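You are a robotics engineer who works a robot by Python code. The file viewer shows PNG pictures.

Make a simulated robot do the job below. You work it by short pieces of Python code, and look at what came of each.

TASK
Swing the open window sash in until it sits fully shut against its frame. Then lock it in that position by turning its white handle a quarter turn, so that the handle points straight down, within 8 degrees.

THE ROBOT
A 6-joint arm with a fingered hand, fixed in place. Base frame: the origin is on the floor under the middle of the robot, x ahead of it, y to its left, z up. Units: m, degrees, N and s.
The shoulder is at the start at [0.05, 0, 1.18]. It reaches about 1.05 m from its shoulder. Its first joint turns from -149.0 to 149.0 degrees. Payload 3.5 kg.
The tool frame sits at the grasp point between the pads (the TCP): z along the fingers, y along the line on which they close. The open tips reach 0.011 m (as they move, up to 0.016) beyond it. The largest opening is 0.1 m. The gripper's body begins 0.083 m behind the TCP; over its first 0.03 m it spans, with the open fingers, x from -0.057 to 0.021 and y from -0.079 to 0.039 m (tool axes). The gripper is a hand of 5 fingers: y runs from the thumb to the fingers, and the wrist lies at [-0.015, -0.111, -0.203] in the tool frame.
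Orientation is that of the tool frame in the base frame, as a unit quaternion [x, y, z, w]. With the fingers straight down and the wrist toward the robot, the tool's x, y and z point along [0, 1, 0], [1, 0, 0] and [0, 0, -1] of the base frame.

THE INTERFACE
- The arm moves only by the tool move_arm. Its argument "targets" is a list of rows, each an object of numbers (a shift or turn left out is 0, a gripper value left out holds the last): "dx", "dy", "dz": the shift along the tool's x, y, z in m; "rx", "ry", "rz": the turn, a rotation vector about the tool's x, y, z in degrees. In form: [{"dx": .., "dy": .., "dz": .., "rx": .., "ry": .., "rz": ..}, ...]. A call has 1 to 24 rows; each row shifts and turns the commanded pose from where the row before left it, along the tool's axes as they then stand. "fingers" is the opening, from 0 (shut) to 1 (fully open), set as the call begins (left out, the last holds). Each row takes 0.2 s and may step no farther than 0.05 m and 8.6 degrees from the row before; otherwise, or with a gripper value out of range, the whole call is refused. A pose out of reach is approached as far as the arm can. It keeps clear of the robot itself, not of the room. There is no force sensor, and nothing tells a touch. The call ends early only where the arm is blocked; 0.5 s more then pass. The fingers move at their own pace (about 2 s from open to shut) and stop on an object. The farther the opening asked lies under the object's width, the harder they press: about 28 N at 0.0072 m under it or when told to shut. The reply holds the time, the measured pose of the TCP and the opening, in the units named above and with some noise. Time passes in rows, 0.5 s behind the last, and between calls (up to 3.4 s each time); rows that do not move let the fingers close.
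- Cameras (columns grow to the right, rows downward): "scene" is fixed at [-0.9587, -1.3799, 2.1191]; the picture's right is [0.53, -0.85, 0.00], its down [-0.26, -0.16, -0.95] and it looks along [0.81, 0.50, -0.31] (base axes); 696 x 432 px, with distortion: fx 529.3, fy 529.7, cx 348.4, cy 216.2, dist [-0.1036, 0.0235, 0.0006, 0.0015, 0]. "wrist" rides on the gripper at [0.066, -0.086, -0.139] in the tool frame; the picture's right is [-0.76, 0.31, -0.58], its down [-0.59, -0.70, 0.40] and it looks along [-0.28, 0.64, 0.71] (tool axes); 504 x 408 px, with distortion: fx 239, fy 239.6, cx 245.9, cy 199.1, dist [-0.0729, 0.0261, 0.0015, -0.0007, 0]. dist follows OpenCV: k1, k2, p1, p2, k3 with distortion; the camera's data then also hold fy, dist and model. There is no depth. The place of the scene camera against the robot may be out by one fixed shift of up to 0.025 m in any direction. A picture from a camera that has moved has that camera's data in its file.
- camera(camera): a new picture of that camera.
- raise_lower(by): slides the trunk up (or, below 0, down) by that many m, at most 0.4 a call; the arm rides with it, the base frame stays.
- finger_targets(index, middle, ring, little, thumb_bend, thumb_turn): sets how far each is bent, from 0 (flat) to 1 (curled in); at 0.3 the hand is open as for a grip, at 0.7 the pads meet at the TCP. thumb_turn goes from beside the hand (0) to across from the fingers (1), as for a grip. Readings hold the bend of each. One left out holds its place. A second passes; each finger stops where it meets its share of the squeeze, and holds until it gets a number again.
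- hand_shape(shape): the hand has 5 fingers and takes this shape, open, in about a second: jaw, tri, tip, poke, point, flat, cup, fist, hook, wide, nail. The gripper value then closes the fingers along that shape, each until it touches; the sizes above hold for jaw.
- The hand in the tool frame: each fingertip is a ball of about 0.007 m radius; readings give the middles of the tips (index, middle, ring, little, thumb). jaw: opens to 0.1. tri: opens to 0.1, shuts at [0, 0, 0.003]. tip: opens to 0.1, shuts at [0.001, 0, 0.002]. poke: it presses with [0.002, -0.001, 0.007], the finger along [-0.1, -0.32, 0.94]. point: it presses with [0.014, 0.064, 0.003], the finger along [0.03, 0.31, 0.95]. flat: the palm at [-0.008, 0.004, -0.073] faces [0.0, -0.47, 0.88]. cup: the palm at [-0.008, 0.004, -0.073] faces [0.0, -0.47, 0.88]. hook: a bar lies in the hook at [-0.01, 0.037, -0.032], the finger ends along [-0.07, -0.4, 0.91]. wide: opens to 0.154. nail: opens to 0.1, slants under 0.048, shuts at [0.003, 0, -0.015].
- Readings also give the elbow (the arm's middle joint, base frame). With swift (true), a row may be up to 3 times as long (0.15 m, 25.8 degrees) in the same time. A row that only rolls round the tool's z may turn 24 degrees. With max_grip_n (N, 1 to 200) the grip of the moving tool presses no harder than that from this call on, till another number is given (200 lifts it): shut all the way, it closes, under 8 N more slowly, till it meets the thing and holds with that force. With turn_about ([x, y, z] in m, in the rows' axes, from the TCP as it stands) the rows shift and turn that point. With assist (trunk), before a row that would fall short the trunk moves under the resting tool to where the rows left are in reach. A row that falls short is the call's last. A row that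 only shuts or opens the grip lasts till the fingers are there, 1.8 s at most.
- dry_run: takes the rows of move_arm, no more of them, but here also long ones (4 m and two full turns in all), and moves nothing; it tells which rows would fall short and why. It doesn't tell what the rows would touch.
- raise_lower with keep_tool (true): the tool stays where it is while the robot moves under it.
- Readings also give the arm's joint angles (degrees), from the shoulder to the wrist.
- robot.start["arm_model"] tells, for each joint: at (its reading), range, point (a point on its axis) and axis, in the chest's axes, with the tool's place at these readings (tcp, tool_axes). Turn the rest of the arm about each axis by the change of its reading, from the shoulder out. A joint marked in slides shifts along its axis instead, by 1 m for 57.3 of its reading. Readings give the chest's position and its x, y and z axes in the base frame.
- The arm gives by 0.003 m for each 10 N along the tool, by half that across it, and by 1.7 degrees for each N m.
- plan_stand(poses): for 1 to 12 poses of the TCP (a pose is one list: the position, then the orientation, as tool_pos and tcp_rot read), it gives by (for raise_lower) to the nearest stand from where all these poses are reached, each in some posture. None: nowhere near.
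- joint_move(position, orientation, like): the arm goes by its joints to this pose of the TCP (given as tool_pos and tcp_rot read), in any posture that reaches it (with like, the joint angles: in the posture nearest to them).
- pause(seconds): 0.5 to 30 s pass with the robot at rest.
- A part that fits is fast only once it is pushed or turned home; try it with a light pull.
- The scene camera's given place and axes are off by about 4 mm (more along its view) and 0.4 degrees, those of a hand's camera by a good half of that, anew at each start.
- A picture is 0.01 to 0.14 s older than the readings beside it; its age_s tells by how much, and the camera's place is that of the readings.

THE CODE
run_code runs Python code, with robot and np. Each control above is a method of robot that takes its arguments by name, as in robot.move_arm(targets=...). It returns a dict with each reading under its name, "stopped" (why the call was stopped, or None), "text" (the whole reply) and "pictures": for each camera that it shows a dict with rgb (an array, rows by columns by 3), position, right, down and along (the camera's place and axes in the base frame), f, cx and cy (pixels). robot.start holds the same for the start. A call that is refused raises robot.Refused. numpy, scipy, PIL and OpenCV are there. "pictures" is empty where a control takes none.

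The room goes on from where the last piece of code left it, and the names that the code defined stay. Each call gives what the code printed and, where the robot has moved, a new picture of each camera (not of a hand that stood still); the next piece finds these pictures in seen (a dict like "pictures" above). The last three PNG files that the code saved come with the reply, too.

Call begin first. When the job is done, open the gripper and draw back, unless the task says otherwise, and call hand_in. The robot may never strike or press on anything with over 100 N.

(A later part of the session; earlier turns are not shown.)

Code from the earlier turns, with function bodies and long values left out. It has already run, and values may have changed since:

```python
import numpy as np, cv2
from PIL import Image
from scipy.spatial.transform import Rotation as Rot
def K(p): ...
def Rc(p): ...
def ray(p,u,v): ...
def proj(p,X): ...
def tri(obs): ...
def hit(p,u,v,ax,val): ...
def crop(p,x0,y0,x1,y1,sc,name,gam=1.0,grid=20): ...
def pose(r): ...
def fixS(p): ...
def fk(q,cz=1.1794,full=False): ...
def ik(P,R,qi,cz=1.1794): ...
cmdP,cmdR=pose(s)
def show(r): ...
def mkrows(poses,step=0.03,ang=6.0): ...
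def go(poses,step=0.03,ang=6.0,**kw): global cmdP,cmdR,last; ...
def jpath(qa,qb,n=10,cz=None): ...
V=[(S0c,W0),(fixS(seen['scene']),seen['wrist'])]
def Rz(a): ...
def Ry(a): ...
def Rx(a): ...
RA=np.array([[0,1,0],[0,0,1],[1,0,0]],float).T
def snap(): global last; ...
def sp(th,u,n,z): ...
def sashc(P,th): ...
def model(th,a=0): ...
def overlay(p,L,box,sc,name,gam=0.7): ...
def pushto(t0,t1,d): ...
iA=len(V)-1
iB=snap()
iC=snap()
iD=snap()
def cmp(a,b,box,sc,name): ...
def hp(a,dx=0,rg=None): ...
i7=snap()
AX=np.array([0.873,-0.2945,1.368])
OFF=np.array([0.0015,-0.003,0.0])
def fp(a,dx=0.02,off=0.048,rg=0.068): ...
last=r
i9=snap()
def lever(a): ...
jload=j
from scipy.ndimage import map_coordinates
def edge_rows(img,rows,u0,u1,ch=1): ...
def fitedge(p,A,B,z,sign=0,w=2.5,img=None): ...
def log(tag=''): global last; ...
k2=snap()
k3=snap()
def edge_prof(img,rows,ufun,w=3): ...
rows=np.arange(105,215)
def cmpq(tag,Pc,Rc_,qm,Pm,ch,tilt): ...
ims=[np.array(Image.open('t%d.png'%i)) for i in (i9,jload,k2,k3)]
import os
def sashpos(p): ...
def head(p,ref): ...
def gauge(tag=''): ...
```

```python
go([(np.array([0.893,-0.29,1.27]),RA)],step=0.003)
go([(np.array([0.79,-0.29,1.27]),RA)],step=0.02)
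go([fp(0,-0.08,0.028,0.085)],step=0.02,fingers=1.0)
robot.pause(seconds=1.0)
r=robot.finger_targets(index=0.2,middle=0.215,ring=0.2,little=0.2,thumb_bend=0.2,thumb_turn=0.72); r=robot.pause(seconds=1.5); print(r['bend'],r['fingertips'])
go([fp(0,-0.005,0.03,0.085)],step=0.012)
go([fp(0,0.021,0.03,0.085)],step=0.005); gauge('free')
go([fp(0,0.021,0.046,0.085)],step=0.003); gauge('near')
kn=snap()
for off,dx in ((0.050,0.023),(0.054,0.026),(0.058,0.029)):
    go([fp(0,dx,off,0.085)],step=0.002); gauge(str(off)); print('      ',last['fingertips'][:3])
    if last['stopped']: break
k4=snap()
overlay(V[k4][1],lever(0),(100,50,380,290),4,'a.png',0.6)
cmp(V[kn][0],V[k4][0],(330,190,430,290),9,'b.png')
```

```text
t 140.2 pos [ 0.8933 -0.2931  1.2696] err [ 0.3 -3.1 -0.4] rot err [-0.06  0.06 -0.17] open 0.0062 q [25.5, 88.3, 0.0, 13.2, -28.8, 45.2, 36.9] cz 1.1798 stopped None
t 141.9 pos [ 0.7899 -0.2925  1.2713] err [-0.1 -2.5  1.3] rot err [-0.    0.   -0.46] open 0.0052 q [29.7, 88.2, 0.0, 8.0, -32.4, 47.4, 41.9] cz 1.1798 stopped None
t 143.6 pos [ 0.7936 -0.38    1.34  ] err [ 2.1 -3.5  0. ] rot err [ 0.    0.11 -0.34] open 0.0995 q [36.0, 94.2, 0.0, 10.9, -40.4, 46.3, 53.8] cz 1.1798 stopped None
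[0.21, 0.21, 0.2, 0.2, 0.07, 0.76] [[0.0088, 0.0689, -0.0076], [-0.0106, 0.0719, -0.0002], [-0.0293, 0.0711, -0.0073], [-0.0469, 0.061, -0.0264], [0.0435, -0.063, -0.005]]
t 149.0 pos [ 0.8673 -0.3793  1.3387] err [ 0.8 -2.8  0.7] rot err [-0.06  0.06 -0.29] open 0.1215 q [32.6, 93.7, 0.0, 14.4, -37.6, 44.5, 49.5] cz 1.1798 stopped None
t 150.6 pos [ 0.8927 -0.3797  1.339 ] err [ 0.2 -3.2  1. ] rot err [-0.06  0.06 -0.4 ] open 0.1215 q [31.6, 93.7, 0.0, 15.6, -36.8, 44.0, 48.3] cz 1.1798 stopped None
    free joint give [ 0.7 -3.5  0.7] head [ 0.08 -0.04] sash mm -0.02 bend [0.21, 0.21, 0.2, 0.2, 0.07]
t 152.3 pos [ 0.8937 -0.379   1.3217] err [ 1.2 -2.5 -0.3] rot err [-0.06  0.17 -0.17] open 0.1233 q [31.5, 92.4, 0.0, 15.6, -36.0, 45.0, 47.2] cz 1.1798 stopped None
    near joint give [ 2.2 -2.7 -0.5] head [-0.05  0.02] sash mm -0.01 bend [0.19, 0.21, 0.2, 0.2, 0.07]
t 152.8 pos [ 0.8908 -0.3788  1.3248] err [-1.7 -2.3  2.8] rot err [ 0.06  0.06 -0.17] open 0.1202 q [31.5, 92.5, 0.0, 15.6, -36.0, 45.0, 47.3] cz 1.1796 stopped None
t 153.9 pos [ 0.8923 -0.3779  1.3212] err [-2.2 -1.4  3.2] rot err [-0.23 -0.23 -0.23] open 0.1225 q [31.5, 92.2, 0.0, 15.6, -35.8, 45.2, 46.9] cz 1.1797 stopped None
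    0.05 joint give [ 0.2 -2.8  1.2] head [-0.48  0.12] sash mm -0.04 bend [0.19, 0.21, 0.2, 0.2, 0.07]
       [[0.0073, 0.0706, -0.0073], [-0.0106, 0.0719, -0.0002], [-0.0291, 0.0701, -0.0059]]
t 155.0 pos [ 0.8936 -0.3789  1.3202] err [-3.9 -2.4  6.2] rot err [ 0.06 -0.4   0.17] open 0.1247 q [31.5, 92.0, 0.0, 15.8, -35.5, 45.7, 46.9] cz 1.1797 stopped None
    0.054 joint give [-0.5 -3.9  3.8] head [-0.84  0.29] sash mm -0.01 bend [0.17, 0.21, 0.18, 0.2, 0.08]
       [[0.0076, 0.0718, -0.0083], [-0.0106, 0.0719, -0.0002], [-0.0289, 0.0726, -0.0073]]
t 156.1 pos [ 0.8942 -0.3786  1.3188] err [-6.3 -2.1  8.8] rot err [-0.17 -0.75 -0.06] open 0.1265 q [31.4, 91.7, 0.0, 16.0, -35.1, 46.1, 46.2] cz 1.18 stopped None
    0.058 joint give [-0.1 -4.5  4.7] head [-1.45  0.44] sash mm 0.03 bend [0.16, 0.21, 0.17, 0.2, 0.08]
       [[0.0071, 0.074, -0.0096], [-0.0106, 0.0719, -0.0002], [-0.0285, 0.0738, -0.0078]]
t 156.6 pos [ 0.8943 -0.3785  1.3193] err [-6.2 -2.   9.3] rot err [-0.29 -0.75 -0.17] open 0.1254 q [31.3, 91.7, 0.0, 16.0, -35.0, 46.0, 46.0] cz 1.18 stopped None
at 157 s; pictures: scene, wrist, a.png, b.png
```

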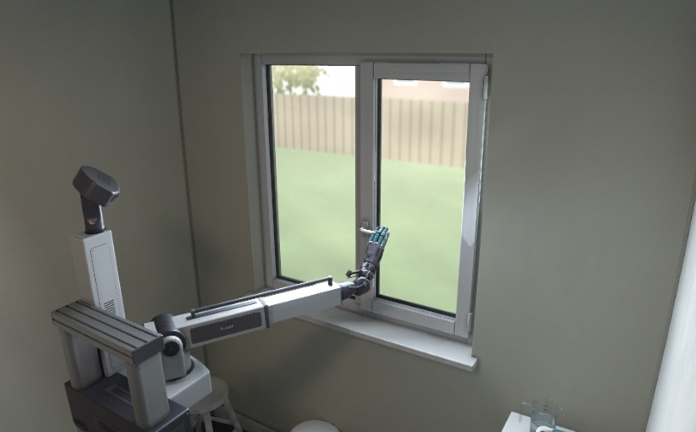

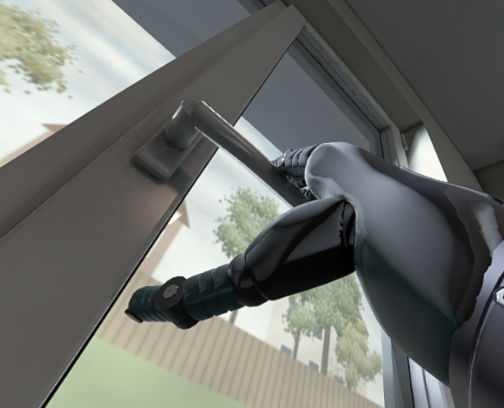

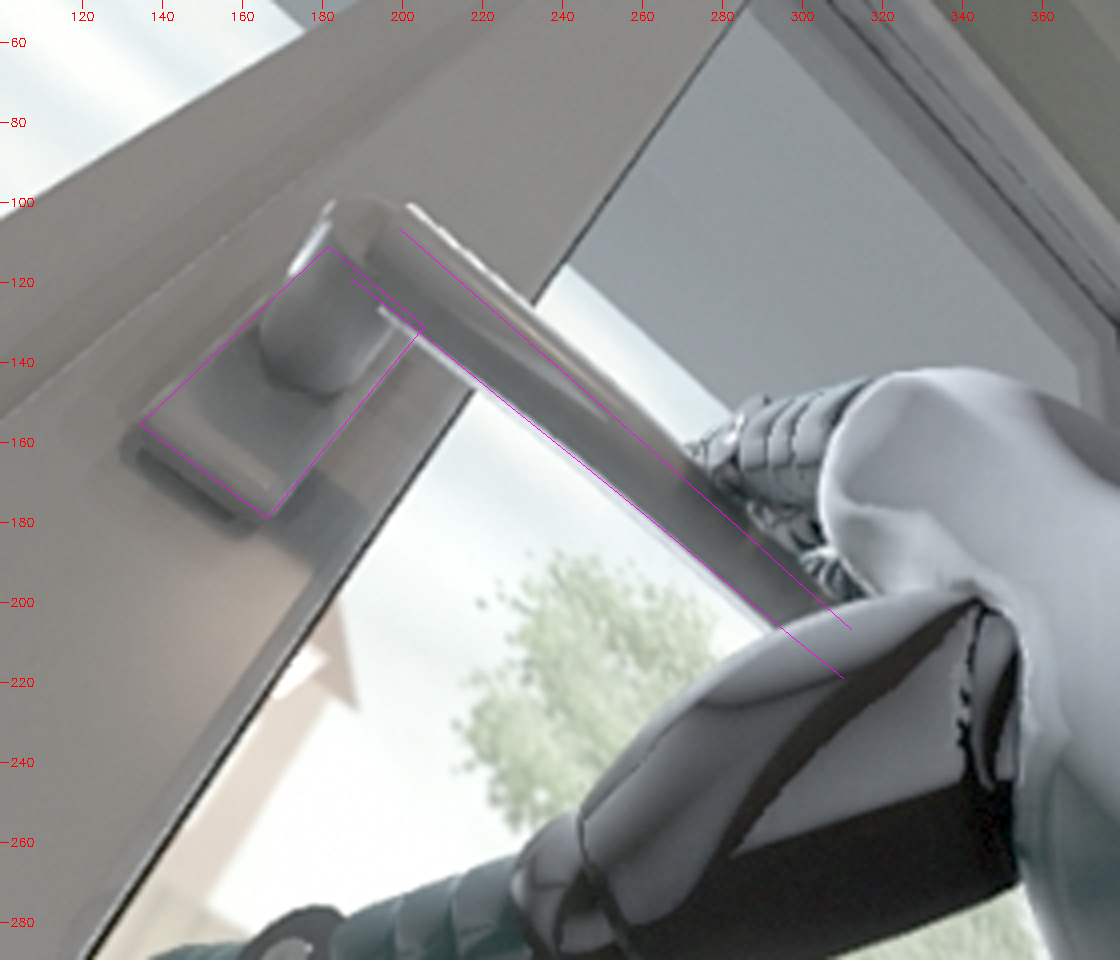

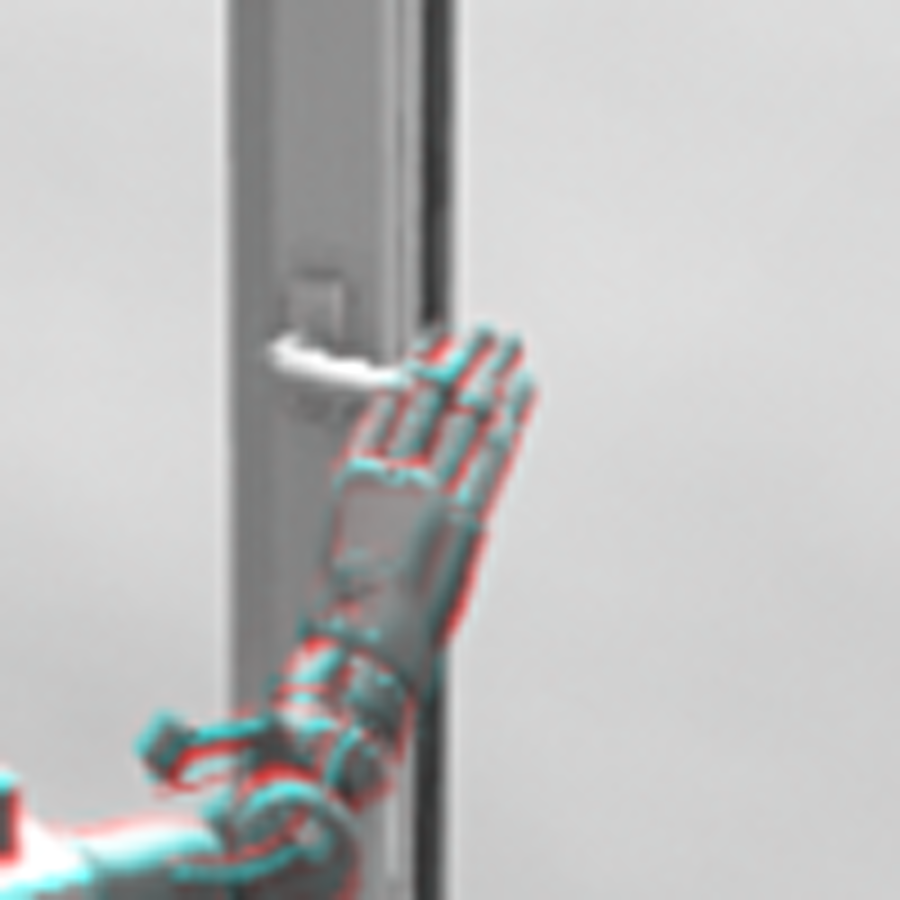

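```python
def lever_angle(p,a0,r0=0.035,r1=0.075,w=6):
    # lower edge of the lever in the wrist picture
    A,B=proj(p,[AX+Rx(a0)@[0,-r_,-0.009] for r_ in (r0,r1)])
    g=p['rgb'].astype(float).mean(2); d=B-A;L=np.linalg.norm(d);d/=L;n=np.array([-d[1],d[0]]); ss=np.arange(-w,w+.01,0.1);pts=[]
    for t_ in np.arange(0,L,1.0):
        c=A+d*t_; xy=c+ss[:,None]*n
        gr=np.abs(np.gradient(map_coordinates(g,[xy[:,1],xy[:,0]],order=3,prefilter=False)))
        ww=np.clip(gr-0.6*gr.max(),0,None); pts.append(c+n*(ww*ss).sum()/ww.sum())
    X=np.array([hit(p,u,v,0,0.875) for u,v in pts])[:,1:]
    dd=np.linalg.svd(X-X.mean(0))[2][0]; 
    if dd@(X[-1]-X[0])<0: dd=-dd
    return round(float(np.degrees(np.arctan2(-dd[1],-dd[0]))),2)
print([lever_angle(V[i][1],0) for i in (i9,jload,k2,k3,kn,k4)])
r=robot.finger_targets(middle=0.25); last=r; show(r); print(r['bend'],r['fingertips'][:3])
for off,dx in ((0.061,0.030),(0.064,0.031),(0.067,0.032)):
    go([fp(0,dx,off,0.085)],step=0.002); gauge(str(off)); w=robot.camera(camera='wrist')['pictures']['wrist']; la=lever_angle(w,0); print('      ',last['fingertips'][:3],'lever',la)
    if last['stopped'] or la>3: break
k5=snap()
overlay(V[k5][1],lever(0),(100,50,380,290),4,'a.png',0.6)
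cmp(V[kn][0],V[k5][0],(330,190,430,290),9,'b.png')
```

```text
[-0.47, 0.1, -0.53, -0.45, -0.34, -0.11]
t 157.9 pos [ 0.8939 -0.3797  1.3212] err [-6.6 -3.2 11.2] rot err [-0.23 -0.92 -0.  ] open 0.1236 q [31.4, 91.8, 0.0, 16.0, -35.1, 46.1, 46.2] cz 1.1789 stopped None
[0.18, 0.25, 0.17, 0.2, 0.07, 0.76] [[0.0076, 0.0723, -0.0078], [-0.0105, 0.0651, 0.0015], [-0.0289, 0.0738, -0.0076]]
t 158.8 pos [ 0.8947 -0.3788  1.3185] err [-6.8 -2.3 11.5] rot err [-0.23 -0.8   0.11] open 0.1255 q [31.4, 91.6, 0.0, 16.0, -35.1, 46.1, 46.4] cz 1.179 stopped None
    0.061 joint give [-1.  -4.5  6.2] head [-2.    0.23] sash mm -0.01 bend [0.16, 0.25, 0.17, 0.2, 0.08]
       [[0.0076, 0.074, -0.0094], [-0.0111, 0.0661, 0.0012], [-0.0289, 0.0738, -0.0076]] lever -0.54
t 159.7 pos [ 0.8942 -0.3787  1.3179] err [-8.3 -2.2 13.9] rot err [-0.   -0.8   0.11] open 0.1258 q [31.3, 91.5, 0.0, 16.0, -35.0, 46.1, 46.3] cz 1.178 stopped None
    0.064 joint give [-1.2 -3.3  7.7] head [-2.42  0.37] sash mm 0.03 bend [0.16, 0.24, 0.18, 0.2, 0.08]
       [[0.0086, 0.0736, -0.0102], [-0.0107, 0.0666, 0.0022], [-0.0294, 0.0732, -0.0081]] lever -0.06
t 160.5 pos [ 0.8947 -0.3778  1.3127] err [-8.8 -1.3 11.7] rot err [-0.   -0.92  0.  ] open 0.1264 q [31.3, 91.1, 0.0, 16.1, -34.7, 46.4, 45.8] cz 1.1779 stopped None
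    0.067 joint give [-0.6 -4.6  5.5] head [-2.33  0.45] sash mm -0.01 bend [0.16, 0.25, 0.2, 0.2, 0.07]
       [[0.0075, 0.0747, -0.0103], [-0.0105, 0.0661, 0.0018], [-0.0294, 0.0718, -0.0053]] lever 3.05
t 161.0 pos [ 0.8945 -0.3778  1.3126] err [-9.  -1.3 11.6] rot err [-0.11 -0.8   0.  ] open 0.1266 q [31.3, 91.1, 0.0, 16.0, -34.5, 46.3, 45.6] cz 1.1779 stopped None
at 161 s; pictures: scene, wrist, a.png, b.png
```

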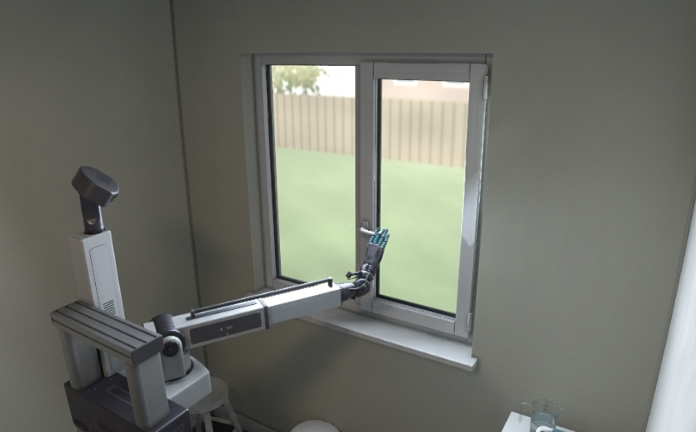

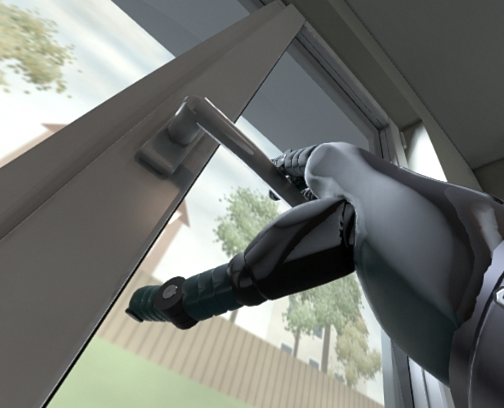

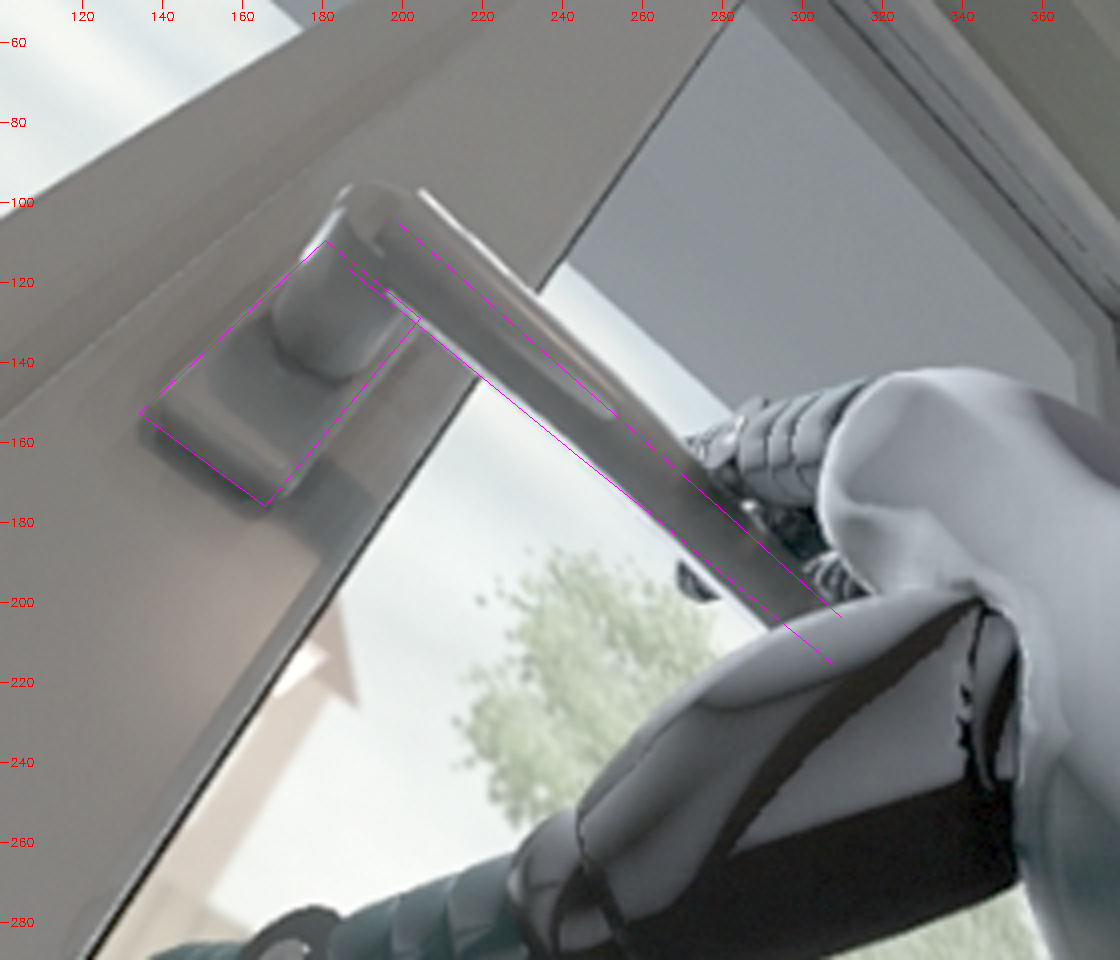

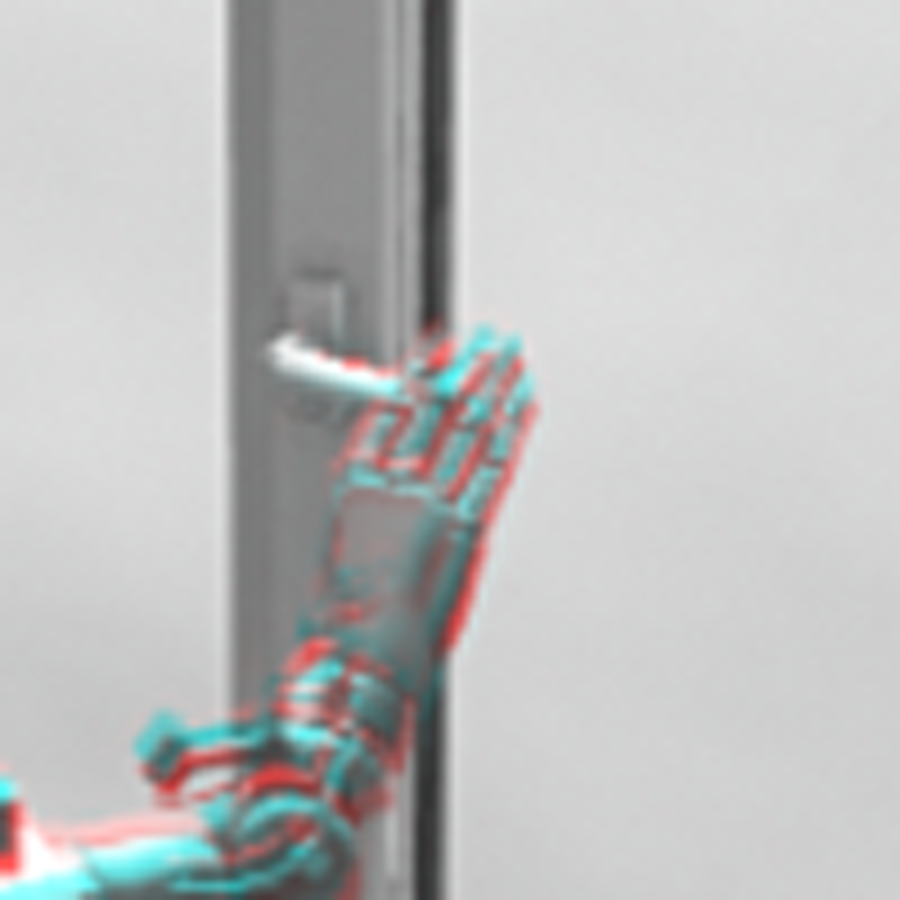

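```python
def tp(a,off=0.062): return fp(a,0.022+0.009*np.cos(np.radians(a)),off,0.085)
def turn(a0,a1,off=0.062,d=1.5):
    n=int(np.ceil(abs(a1-a0)/d-1e-6))
    go([tp(a,off) for a in np.linspace(a0,a1,n+1)[1:]],step=0.005); gauge('a=%g'%a1)
    w=robot.camera(camera='wrist')['pictures']['wrist']; la=lever_angle(w,a1-2,w=9); print('      ',last['fingertips'][:3],'lever',la); return la
go([tp(3,0.064)]); 
la=turn(3,9,0.063)
if not last['stopped'] and la>4: la=turn(9,16)
if not last['stopped'] and la>10: la=turn(16,25)
k6=snap()
overlay(V[k6][1],lever(la),(100,50,380,290),4,'a.png',0.6)
crop(V[k6][0],330,190,430,290,9,'b.png',0.7,10)
```

```text
t 161.7 pos [ 0.8952 -0.3769  1.3103] err [-7.3 -3.9 10.7] rot err [-0.14 -0.8  -0.02] open 0.1257 q [30.8, 91.0, 0.0, 15.8, -32.5, 44.9, 46.2] cz 1.1787 stopped None
t 163.0 pos [ 0.8946 -0.3714  1.3044] err [-7.8 -5.8 11.9] rot err [-0.23 -0.84 -0.24] open 0.1255 q [29.5, 90.5, 0.0, 15.2, -27.4, 42.1, 46.2] cz 1.1791 stopped None
    a=9 joint give [-1. -5.  7.] head [-2.14  0.46] sash mm -0.04 bend [0.16, 0.25, 0.17, 0.2, 0.07]
       [[0.008, 0.0737, -0.0091], [-0.0092, 0.0642, 0.0025], [-0.0287, 0.073, -0.0075]] lever 10.16
t 164.6 pos [ 0.8945 -0.3622  1.2962] err [-7.7 -6.1 11.2] rot err [-0.26 -0.88 -0.35] open 0.1247 q [28.0, 89.9, 0.0, 14.6, -20.8, 39.1, 45.6] cz 1.1787 stopped None
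    a=16 joint give [-1.  -6.4  6.1] head [-1.89  0.43] sash mm 0.0 bend [0.17, 0.26, 0.19, 0.2, 0.07]
       [[0.008, 0.0729, -0.0091], [-0.0097, 0.0639, 0.0026], [-0.0279, 0.0711, -0.0059]] lever 17.84
t 166.4 pos [ 0.8936 -0.3499  1.2872] err [-8.1 -7.6 11.3] rot err [-0.18 -0.41  0.26] open 0.1282 q [26.0, 89.6, 0.0, 13.8, -12.8, 34.6, 45.4] cz 1.1787 stopped None
    a=25 joint give [-0.2 -6.8  5.7] head [-1.61  0.29] sash mm -0.02 bend [0.14, 0.23, 0.11, 0.19, 0.09]
       [[0.0074, 0.076, -0.0112], [-0.0109, 0.0694, -0.0004], [-0.0303, 0.0813, -0.0124]] lever 23.71
t 166.9 pos [ 0.8936 -0.35    1.2873] err [-8.1 -7.7 11.4] rot err [-0.18 -0.5   0.12] open 0.1282 q [26.0, 89.6, 0.0, 13.8, -12.7, 34.6, 45.4] cz 1.1794 stopped None
at 167 s; pictures: scene, wrist, a.png, b.png
```

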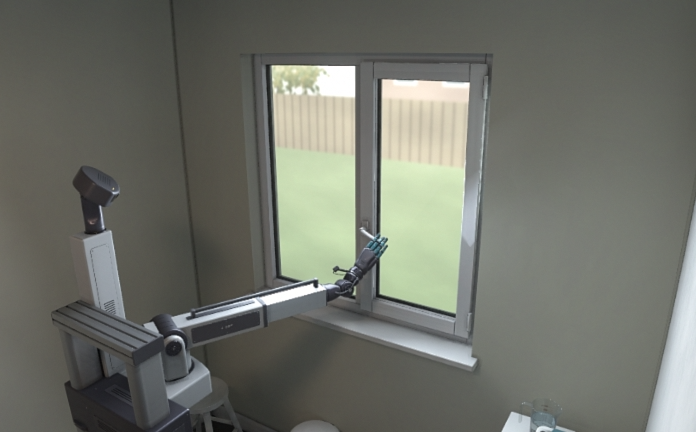

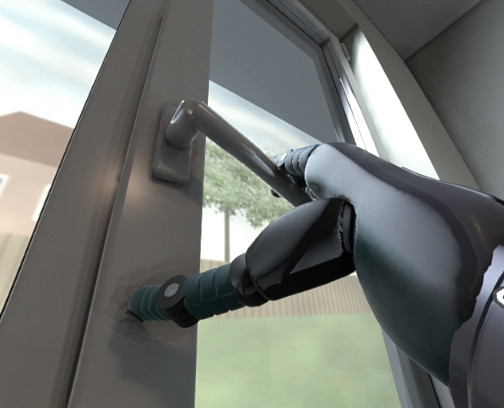

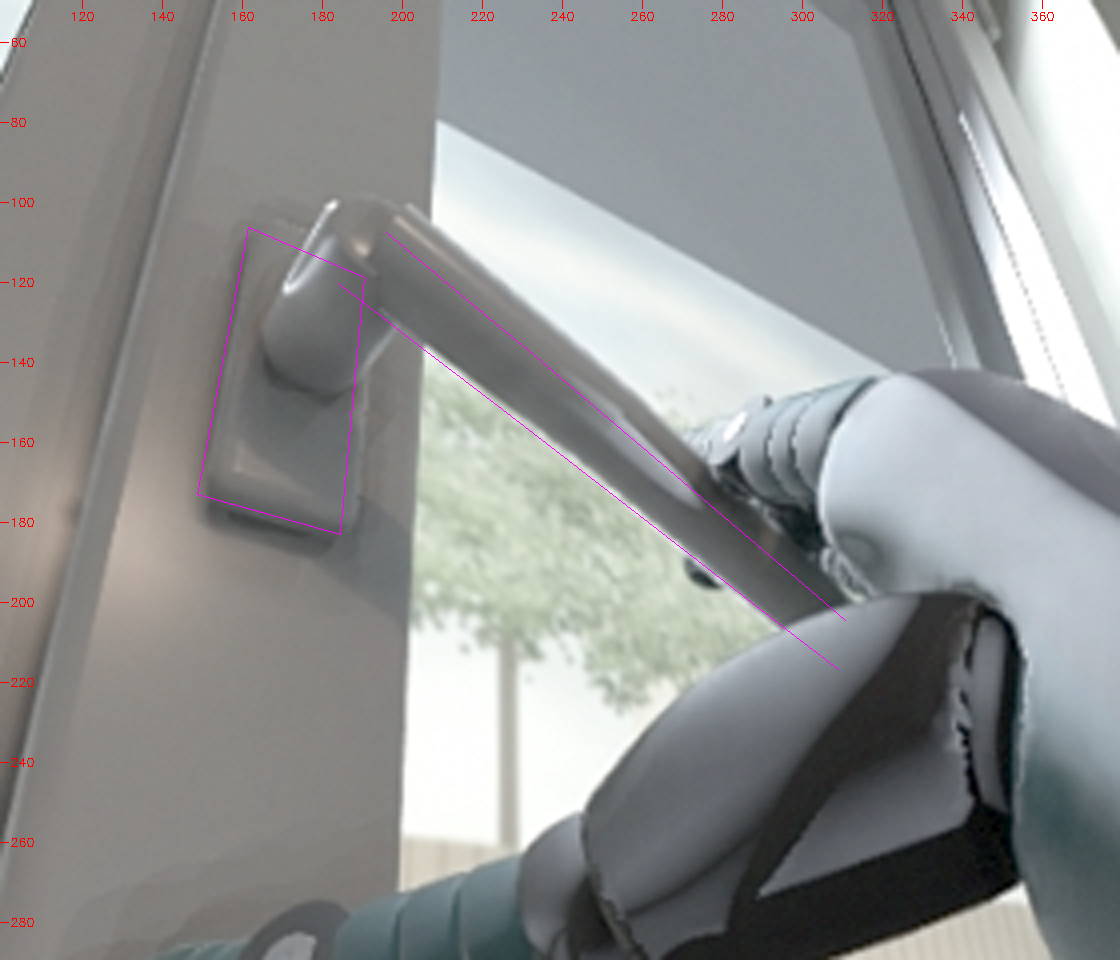

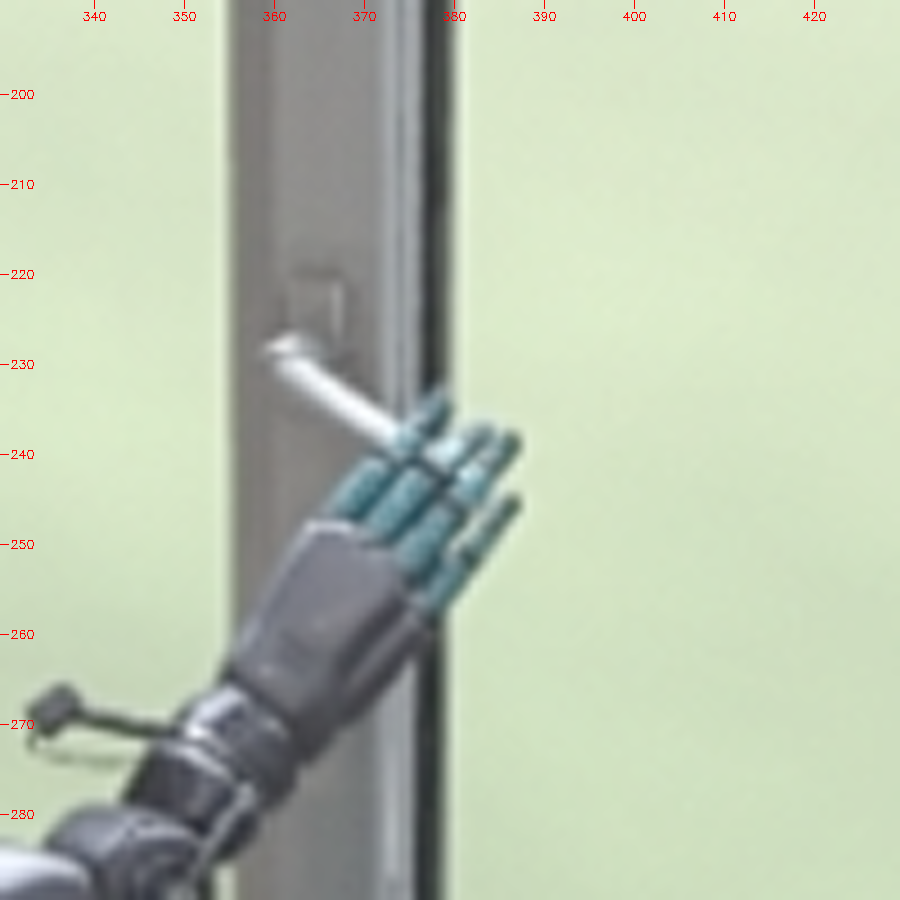

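```python
la=turn(25,32)
if not last['stopped'] and la>26: la=turn(32,39)
if not last['stopped'] and la>32: la=turn(39,46)
k6=snap()
overlay(V[k6][1],lever(la),(100,50,380,350),3.5,'a.png',0.6)
crop(V[k6][0],330,190,430,290,9,'b.png',0.7,10)
```

```text
t 168.4 pos [ 0.8938 -0.3393  1.2807] err [-7.3 -8.6 10.3] rot err [ 0.05 -0.54  0.2 ] open 0.1281 q [24.3, 89.6, 0.0, 13.2, -4.5, 31.5, 43.3] cz 1.1794 stopped None
    a=32 joint give [-0.3 -7.7  7. ] head [-1.47  0.35] sash mm 0.03 bend [0.14, 0.22, 0.11, 0.19, 0.09]
       [[0.0074, 0.076, -0.0112], [-0.0109, 0.0694, -0.0004], [-0.0303, 0.0813, -0.0124]] lever 30.74
t 169.9 pos [ 0.8951 -0.3288  1.2752] err [ -5.4 -10.3   8.9] rot err [-0.28 -0.37  0.17] open 0.1281 q [22.6, 89.7, 0.0, 12.6, 4.8, 28.6, 39.8] cz 1.1797 stopped None
    a=39 joint give [-0.9 -8.8  5.9] head [-1.18  0.28] sash mm 0.01 bend [0.14, 0.22, 0.11, 0.19, 0.09]
       [[0.0074, 0.076, -0.0112], [-0.0109, 0.0694, -0.0004], [-0.0303, 0.0813, -0.0124]] lever 38.28
t 171.4 pos [ 0.8947 -0.3175  1.2718] err [ -5.1 -11.6   8. ] rot err [-0.31 -0.11 -0.04] open 0.1281 q [20.8, 90.1, 0.0, 12.1, 15.5, 25.8, 34.8] cz 1.1797 stopped None
    a=46 joint give [ 0.2 -8.8  4.9] head [-0.84  0.24] sash mm 0.0 bend [0.14, 0.23, 0.11, 0.19, 0.09]
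       [[0.009, 0.0768, -0.0102], [-0.0109, 0.0694, -0.0004], [-0.0303, 0.0813, -0.0124]] lever 44.87
t 171.9 pos [ 0.8948 -0.3174  1.2717] err [ -5.  -11.5   7.9] rot err [-0.28 -0.33  0.05] open 0.1278 q [20.8, 90.1, 0.0, 12.1, 15.6, 25.9, 34.9] cz 1.1797 stopped None
at 172 s; pictures: scene, wrist, a.png, b.png
```

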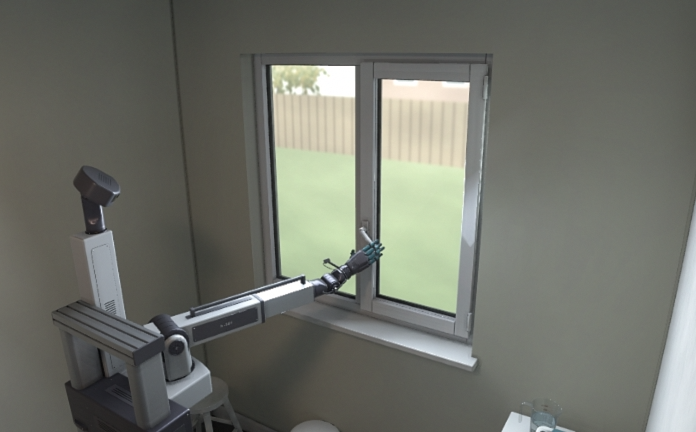

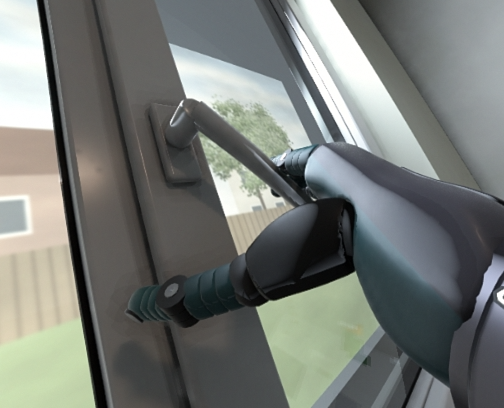

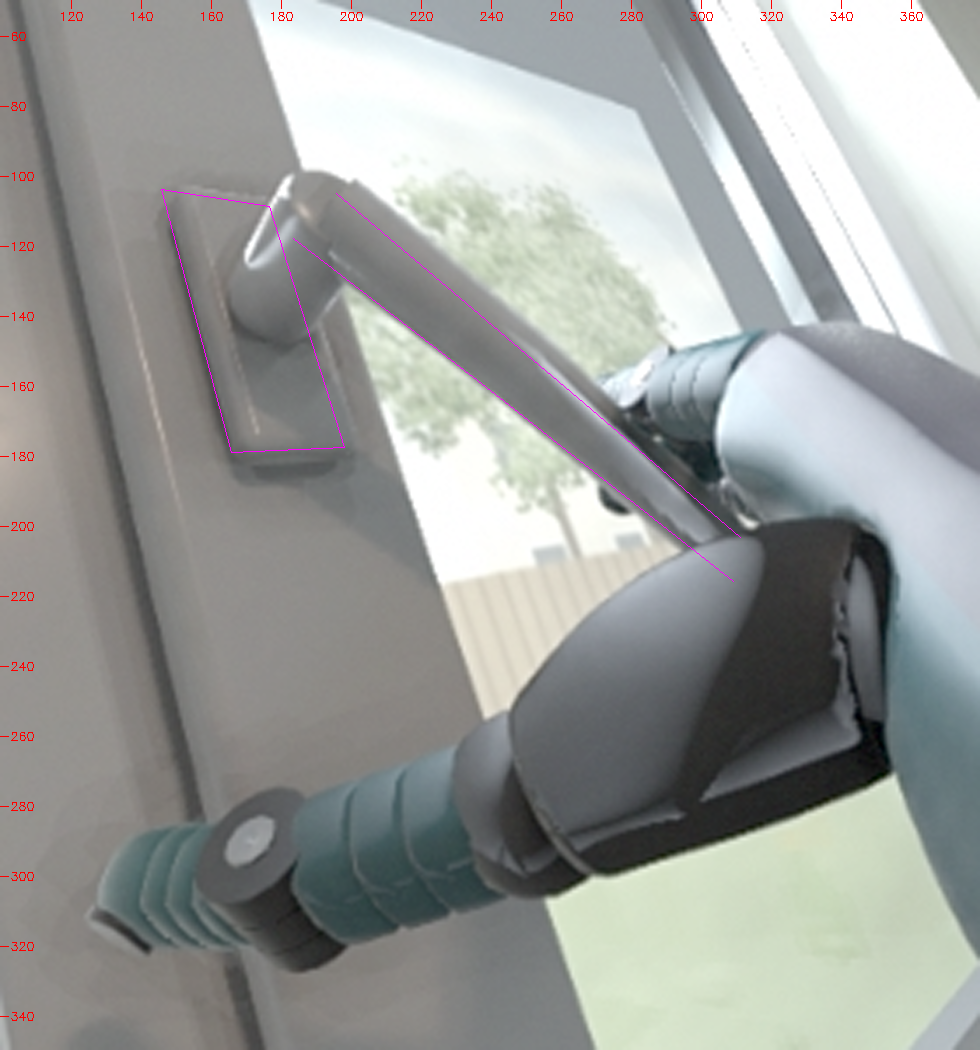

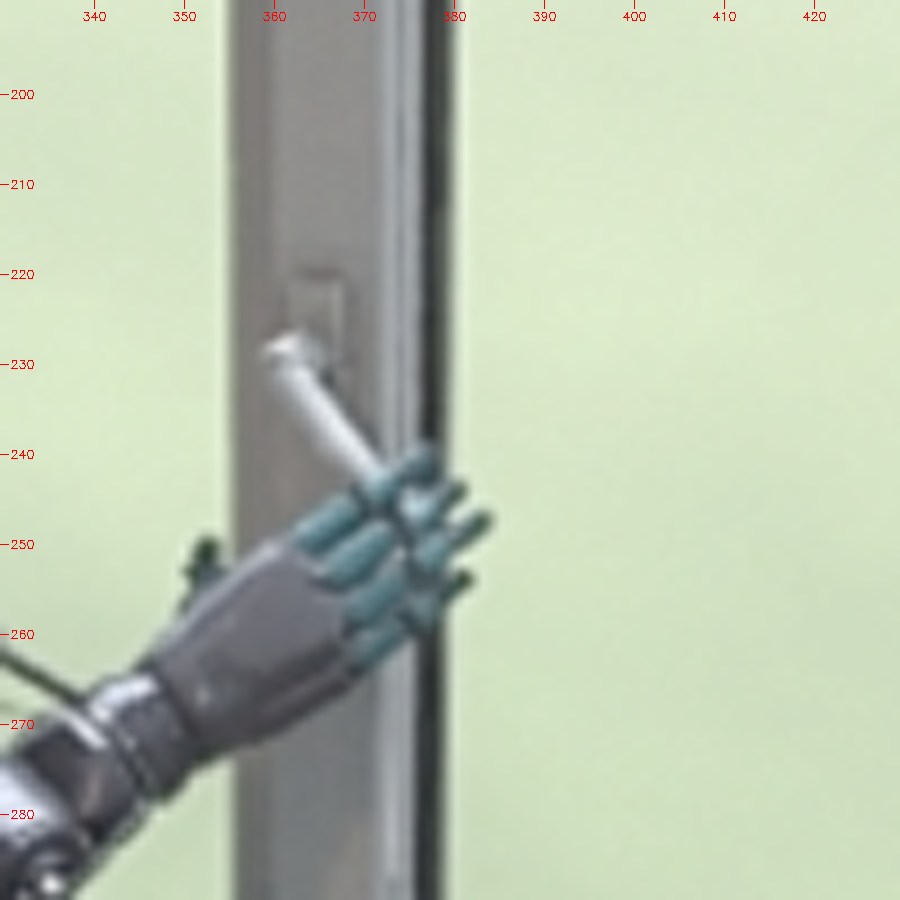

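```python
def ok(): return (not last['stopped']) and np.linalg.norm(np.array(last['tool_pos'])-cmdP-OFF)<0.021
a=46
for a1 in (53,60,67,75):
    if not ok(): break
    la=turn(a,a1); a=a1
k6=snap()
overlay(V[k6][1],lever(a-1),(100,50,380,350),3.5,'a.png',0.6)
overlay(V[k6][0],lever(a-1),(330,190,430,290),9,'b.png',0.7)
```

```text
t 173.3 pos [ 0.8941 -0.3057  1.2699] err [ -4.8 -12.6   7.1] rot err [-0.36 -0.23  0.33] open 0.1277 q [19.1, 90.7, 0.0, 11.6, 27.4, 23.7, 28.9] cz 1.1787 stopped None
    a=53 joint give [-0.1 -8.9  4.6] head [-0.6   0.21] sash mm 0.01 bend [0.14, 0.23, 0.11, 0.19, 0.09]
       [[0.0079, 0.0756, -0.011], [-0.0109, 0.0694, -0.0004], [-0.0303, 0.0813, -0.0124]] lever 51.65
t 174.7 pos [ 0.8936 -0.2937  1.2697] err [ -4.4 -13.4   6.3] rot err [-0.25 -0.1  -0.06] open 0.1282 q [17.4, 91.7, 0.0, 11.2, 43.0, 22.1, 19.2] cz 1.1802 stopped None
    a=60 joint give [  0.1 -10.8   4.4] head [-0.16  0.42] sash mm -0.01 bend [0.14, 0.22, 0.11, 0.19, 0.09]
       [[0.0079, 0.0756, -0.011], [-0.0117, 0.0703, -0.0002], [-0.0303, 0.0813, -0.0124]] lever 58.28
t 176.1 pos [ 0.8931 -0.2827  1.27  ] err [ -3.9 -15.1   4.5] rot err [-0.49 -0.21  0.21] open 0.1277 q [15.9, 92.6, 0.0, 10.9, 57.1, 21.6, 10.8] cz 1.1803 stopped None
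    a=67 joint give [  0.8 -11.9   2.3] head [-0.07  0.38] sash mm -0.01 bend [0.15, 0.22, 0.11, 0.19, 0.09]
       [[0.009, 0.0763, -0.0111], [-0.0116, 0.0702, 0.0001], [-0.0303, 0.0813, -0.0124]] lever 65.98
t 177.7 pos [ 0.8921 -0.269   1.2733] err [ -3.7 -15.4   3.5] rot err [-0.53  0.13  0.39] open 0.1273 q [14.2, 94.2, 0.0, 10.5, 75.9, 21.7, -1.2] cz 1.1792 stopped None
    a=75 joint give [  0.1 -10.9   1.1] head [0.31 0.31] sash mm 0.01 bend [0.15, 0.22, 0.11, 0.19, 0.09]
       [[0.009, 0.0763, -0.0111], [-0.012, 0.0703, 0.0012], [-0.0303, 0.0813, -0.0124]] lever 75.54
t 178.2 pos [ 0.8921 -0.2689  1.2732] err [ -3.7 -15.3   3.4] rot err [-0.53  0.13  0.39] open 0.1273 q [14.2, 94.2, 0.0, 10.5, 75.8, 21.7, -1.1] cz 1.1792 stopped None
at 178 s; pictures: scene, wrist, a.png, b.png
```

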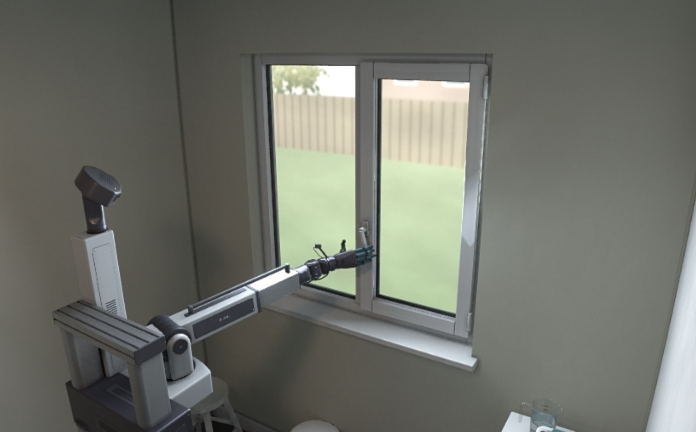

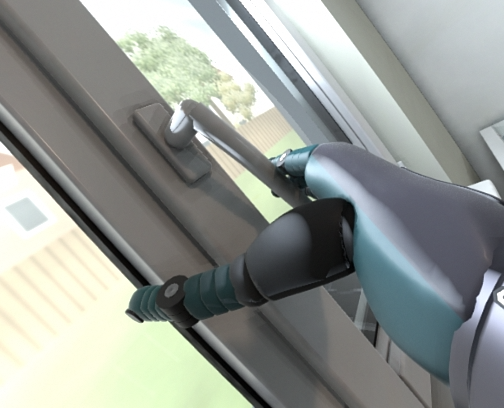

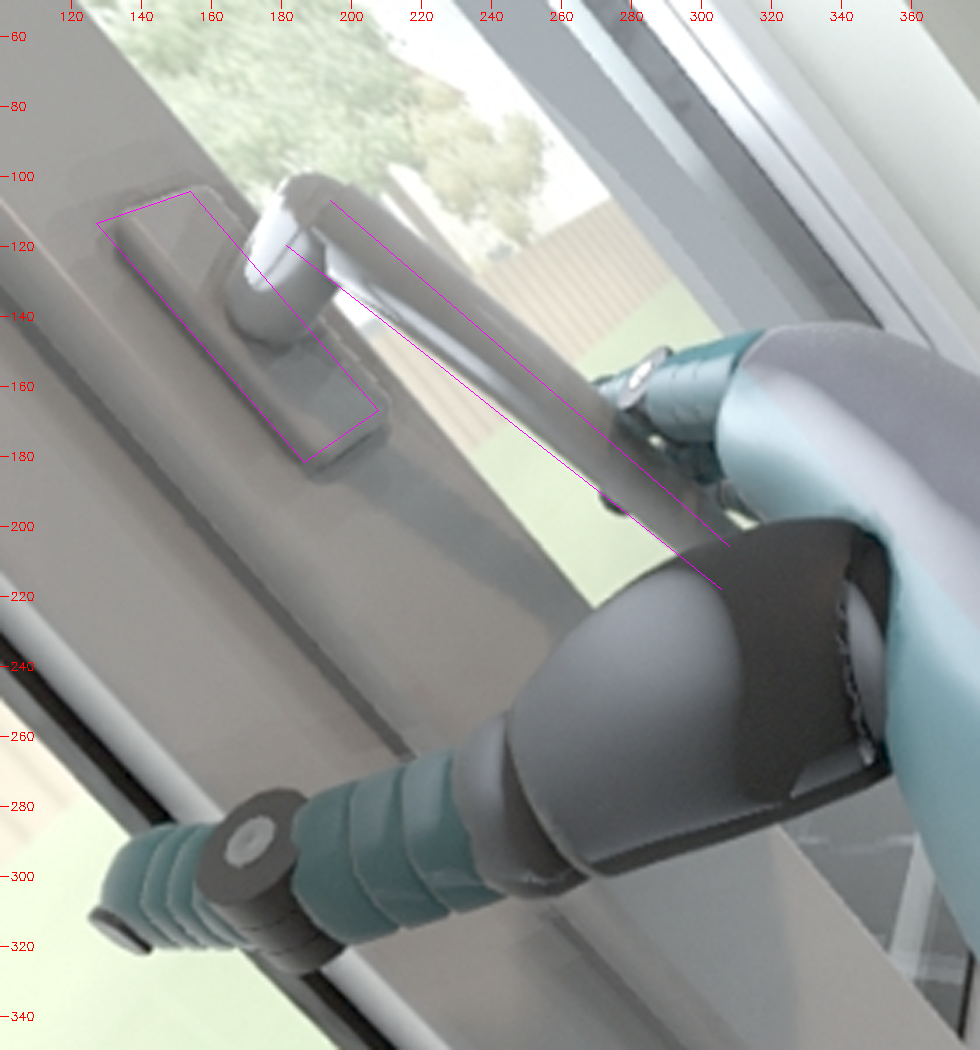

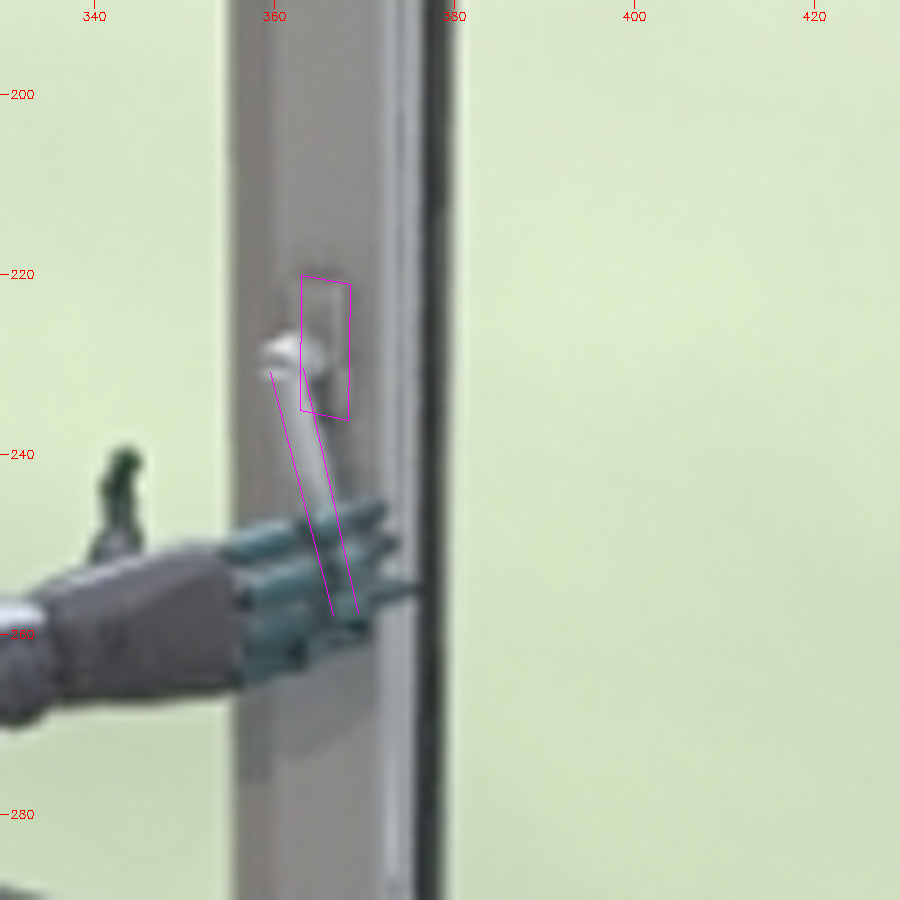

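```python
for a1 in (81,86,89,91.5):
    if not ok(): break
    la=turn(a,a1,d=1.25); a=a1
k7=snap()
overlay(V[k7][1],lever(90),(100,50,380,350),3.5,'a.png',0.6)
overlay(V[k7][0],lever(90),(330,190,430,290),9,'b.png',0.7)
```

```text
t 179.6 pos [ 0.8914 -0.2585  1.2761] err [ -3.5 -14.9   1.8] rot err [-0.08  0.03  0.32] open 0.1272 q [13.0, 95.5, 0.0, 10.3, 89.0, 23.1, -8.8] cz 1.1805 stopped None
    a=81 joint give [ -0.5 -10.8   0.2] head [0.67 0.31] sash mm 0.02 bend [0.15, 0.22, 0.11, 0.19, 0.09]
       [[0.0088, 0.0745, -0.0097], [-0.0114, 0.0699, 0.0001], [-0.0303, 0.0813, -0.0124]] lever 79.2
t 180.7 pos [ 0.8928 -0.2521  1.2788] err [ -1.3 -16.5  -0.1] rot err [-0.22  0.09  0.16] open 0.1267 q [12.1, 96.6, 0.0, 10.3, 98.2, 24.8, -13.8] cz 1.1805 stopped None
    a=86 joint give [  0.9 -11.4  -0.8] head [0.78 0.26] sash mm -0.02 bend [0.15, 0.22, 0.11, 0.19, 0.09]
       [[0.0088, 0.0745, -0.0097], [-0.0114, 0.0699, 0.0001], [-0.0303, 0.0813, -0.0124]] lever 77.44
t 181.7 pos [ 0.8913 -0.2478  1.281 ] err [ -2.4 -16.8  -0.9] rot err [-0.46  0.33  0.32] open 0.1267 q [11.7, 97.3, 0.0, 10.2, 103.5, 25.6, -16.8] cz 1.1805 stopped None
    a=89 joint give [  0.1 -11.3  -1.8] head [0.86 0.22] sash mm -0.03 bend [0.15, 0.22, 0.11, 0.19, 0.09]
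       [[0.0088, 0.0745, -0.0097], [-0.0114, 0.0699, 0.0001], [-0.0303, 0.0813, -0.0124]] lever 90.4
t 182.6 pos [ 0.8901 -0.2418  1.2824] err [ -3.2 -14.5  -2.3] rot err [-0.61  0.16  0.41] open 0.1266 q [11.3, 97.9, 0.0, 10.2, 107.6, 26.7, -18.9] cz 1.1806 stopped None
    a=91.5 joint give [  0.3 -11.4  -2.6] head [0.91 0.24] sash mm 0.03 bend [0.15, 0.22, 0.11, 0.19, 0.09]
       [[0.0088, 0.0745, -0.0097], [-0.0114, 0.0699, 0.0001], [-0.0303, 0.0813, -0.0124]] lever 91.14
t 183.1 pos [ 0.8901 -0.2418  1.2824] err [ -3.2 -14.5  -2.3] rot err [-0.61  0.16  0.41] open 0.1266 q [11.3, 97.9, 0.0, 10.2, 107.6, 26.7, -18.9] cz 1.1806 stopped None
at 183 s; pictures: scene, wrist, a.png, b.png
```

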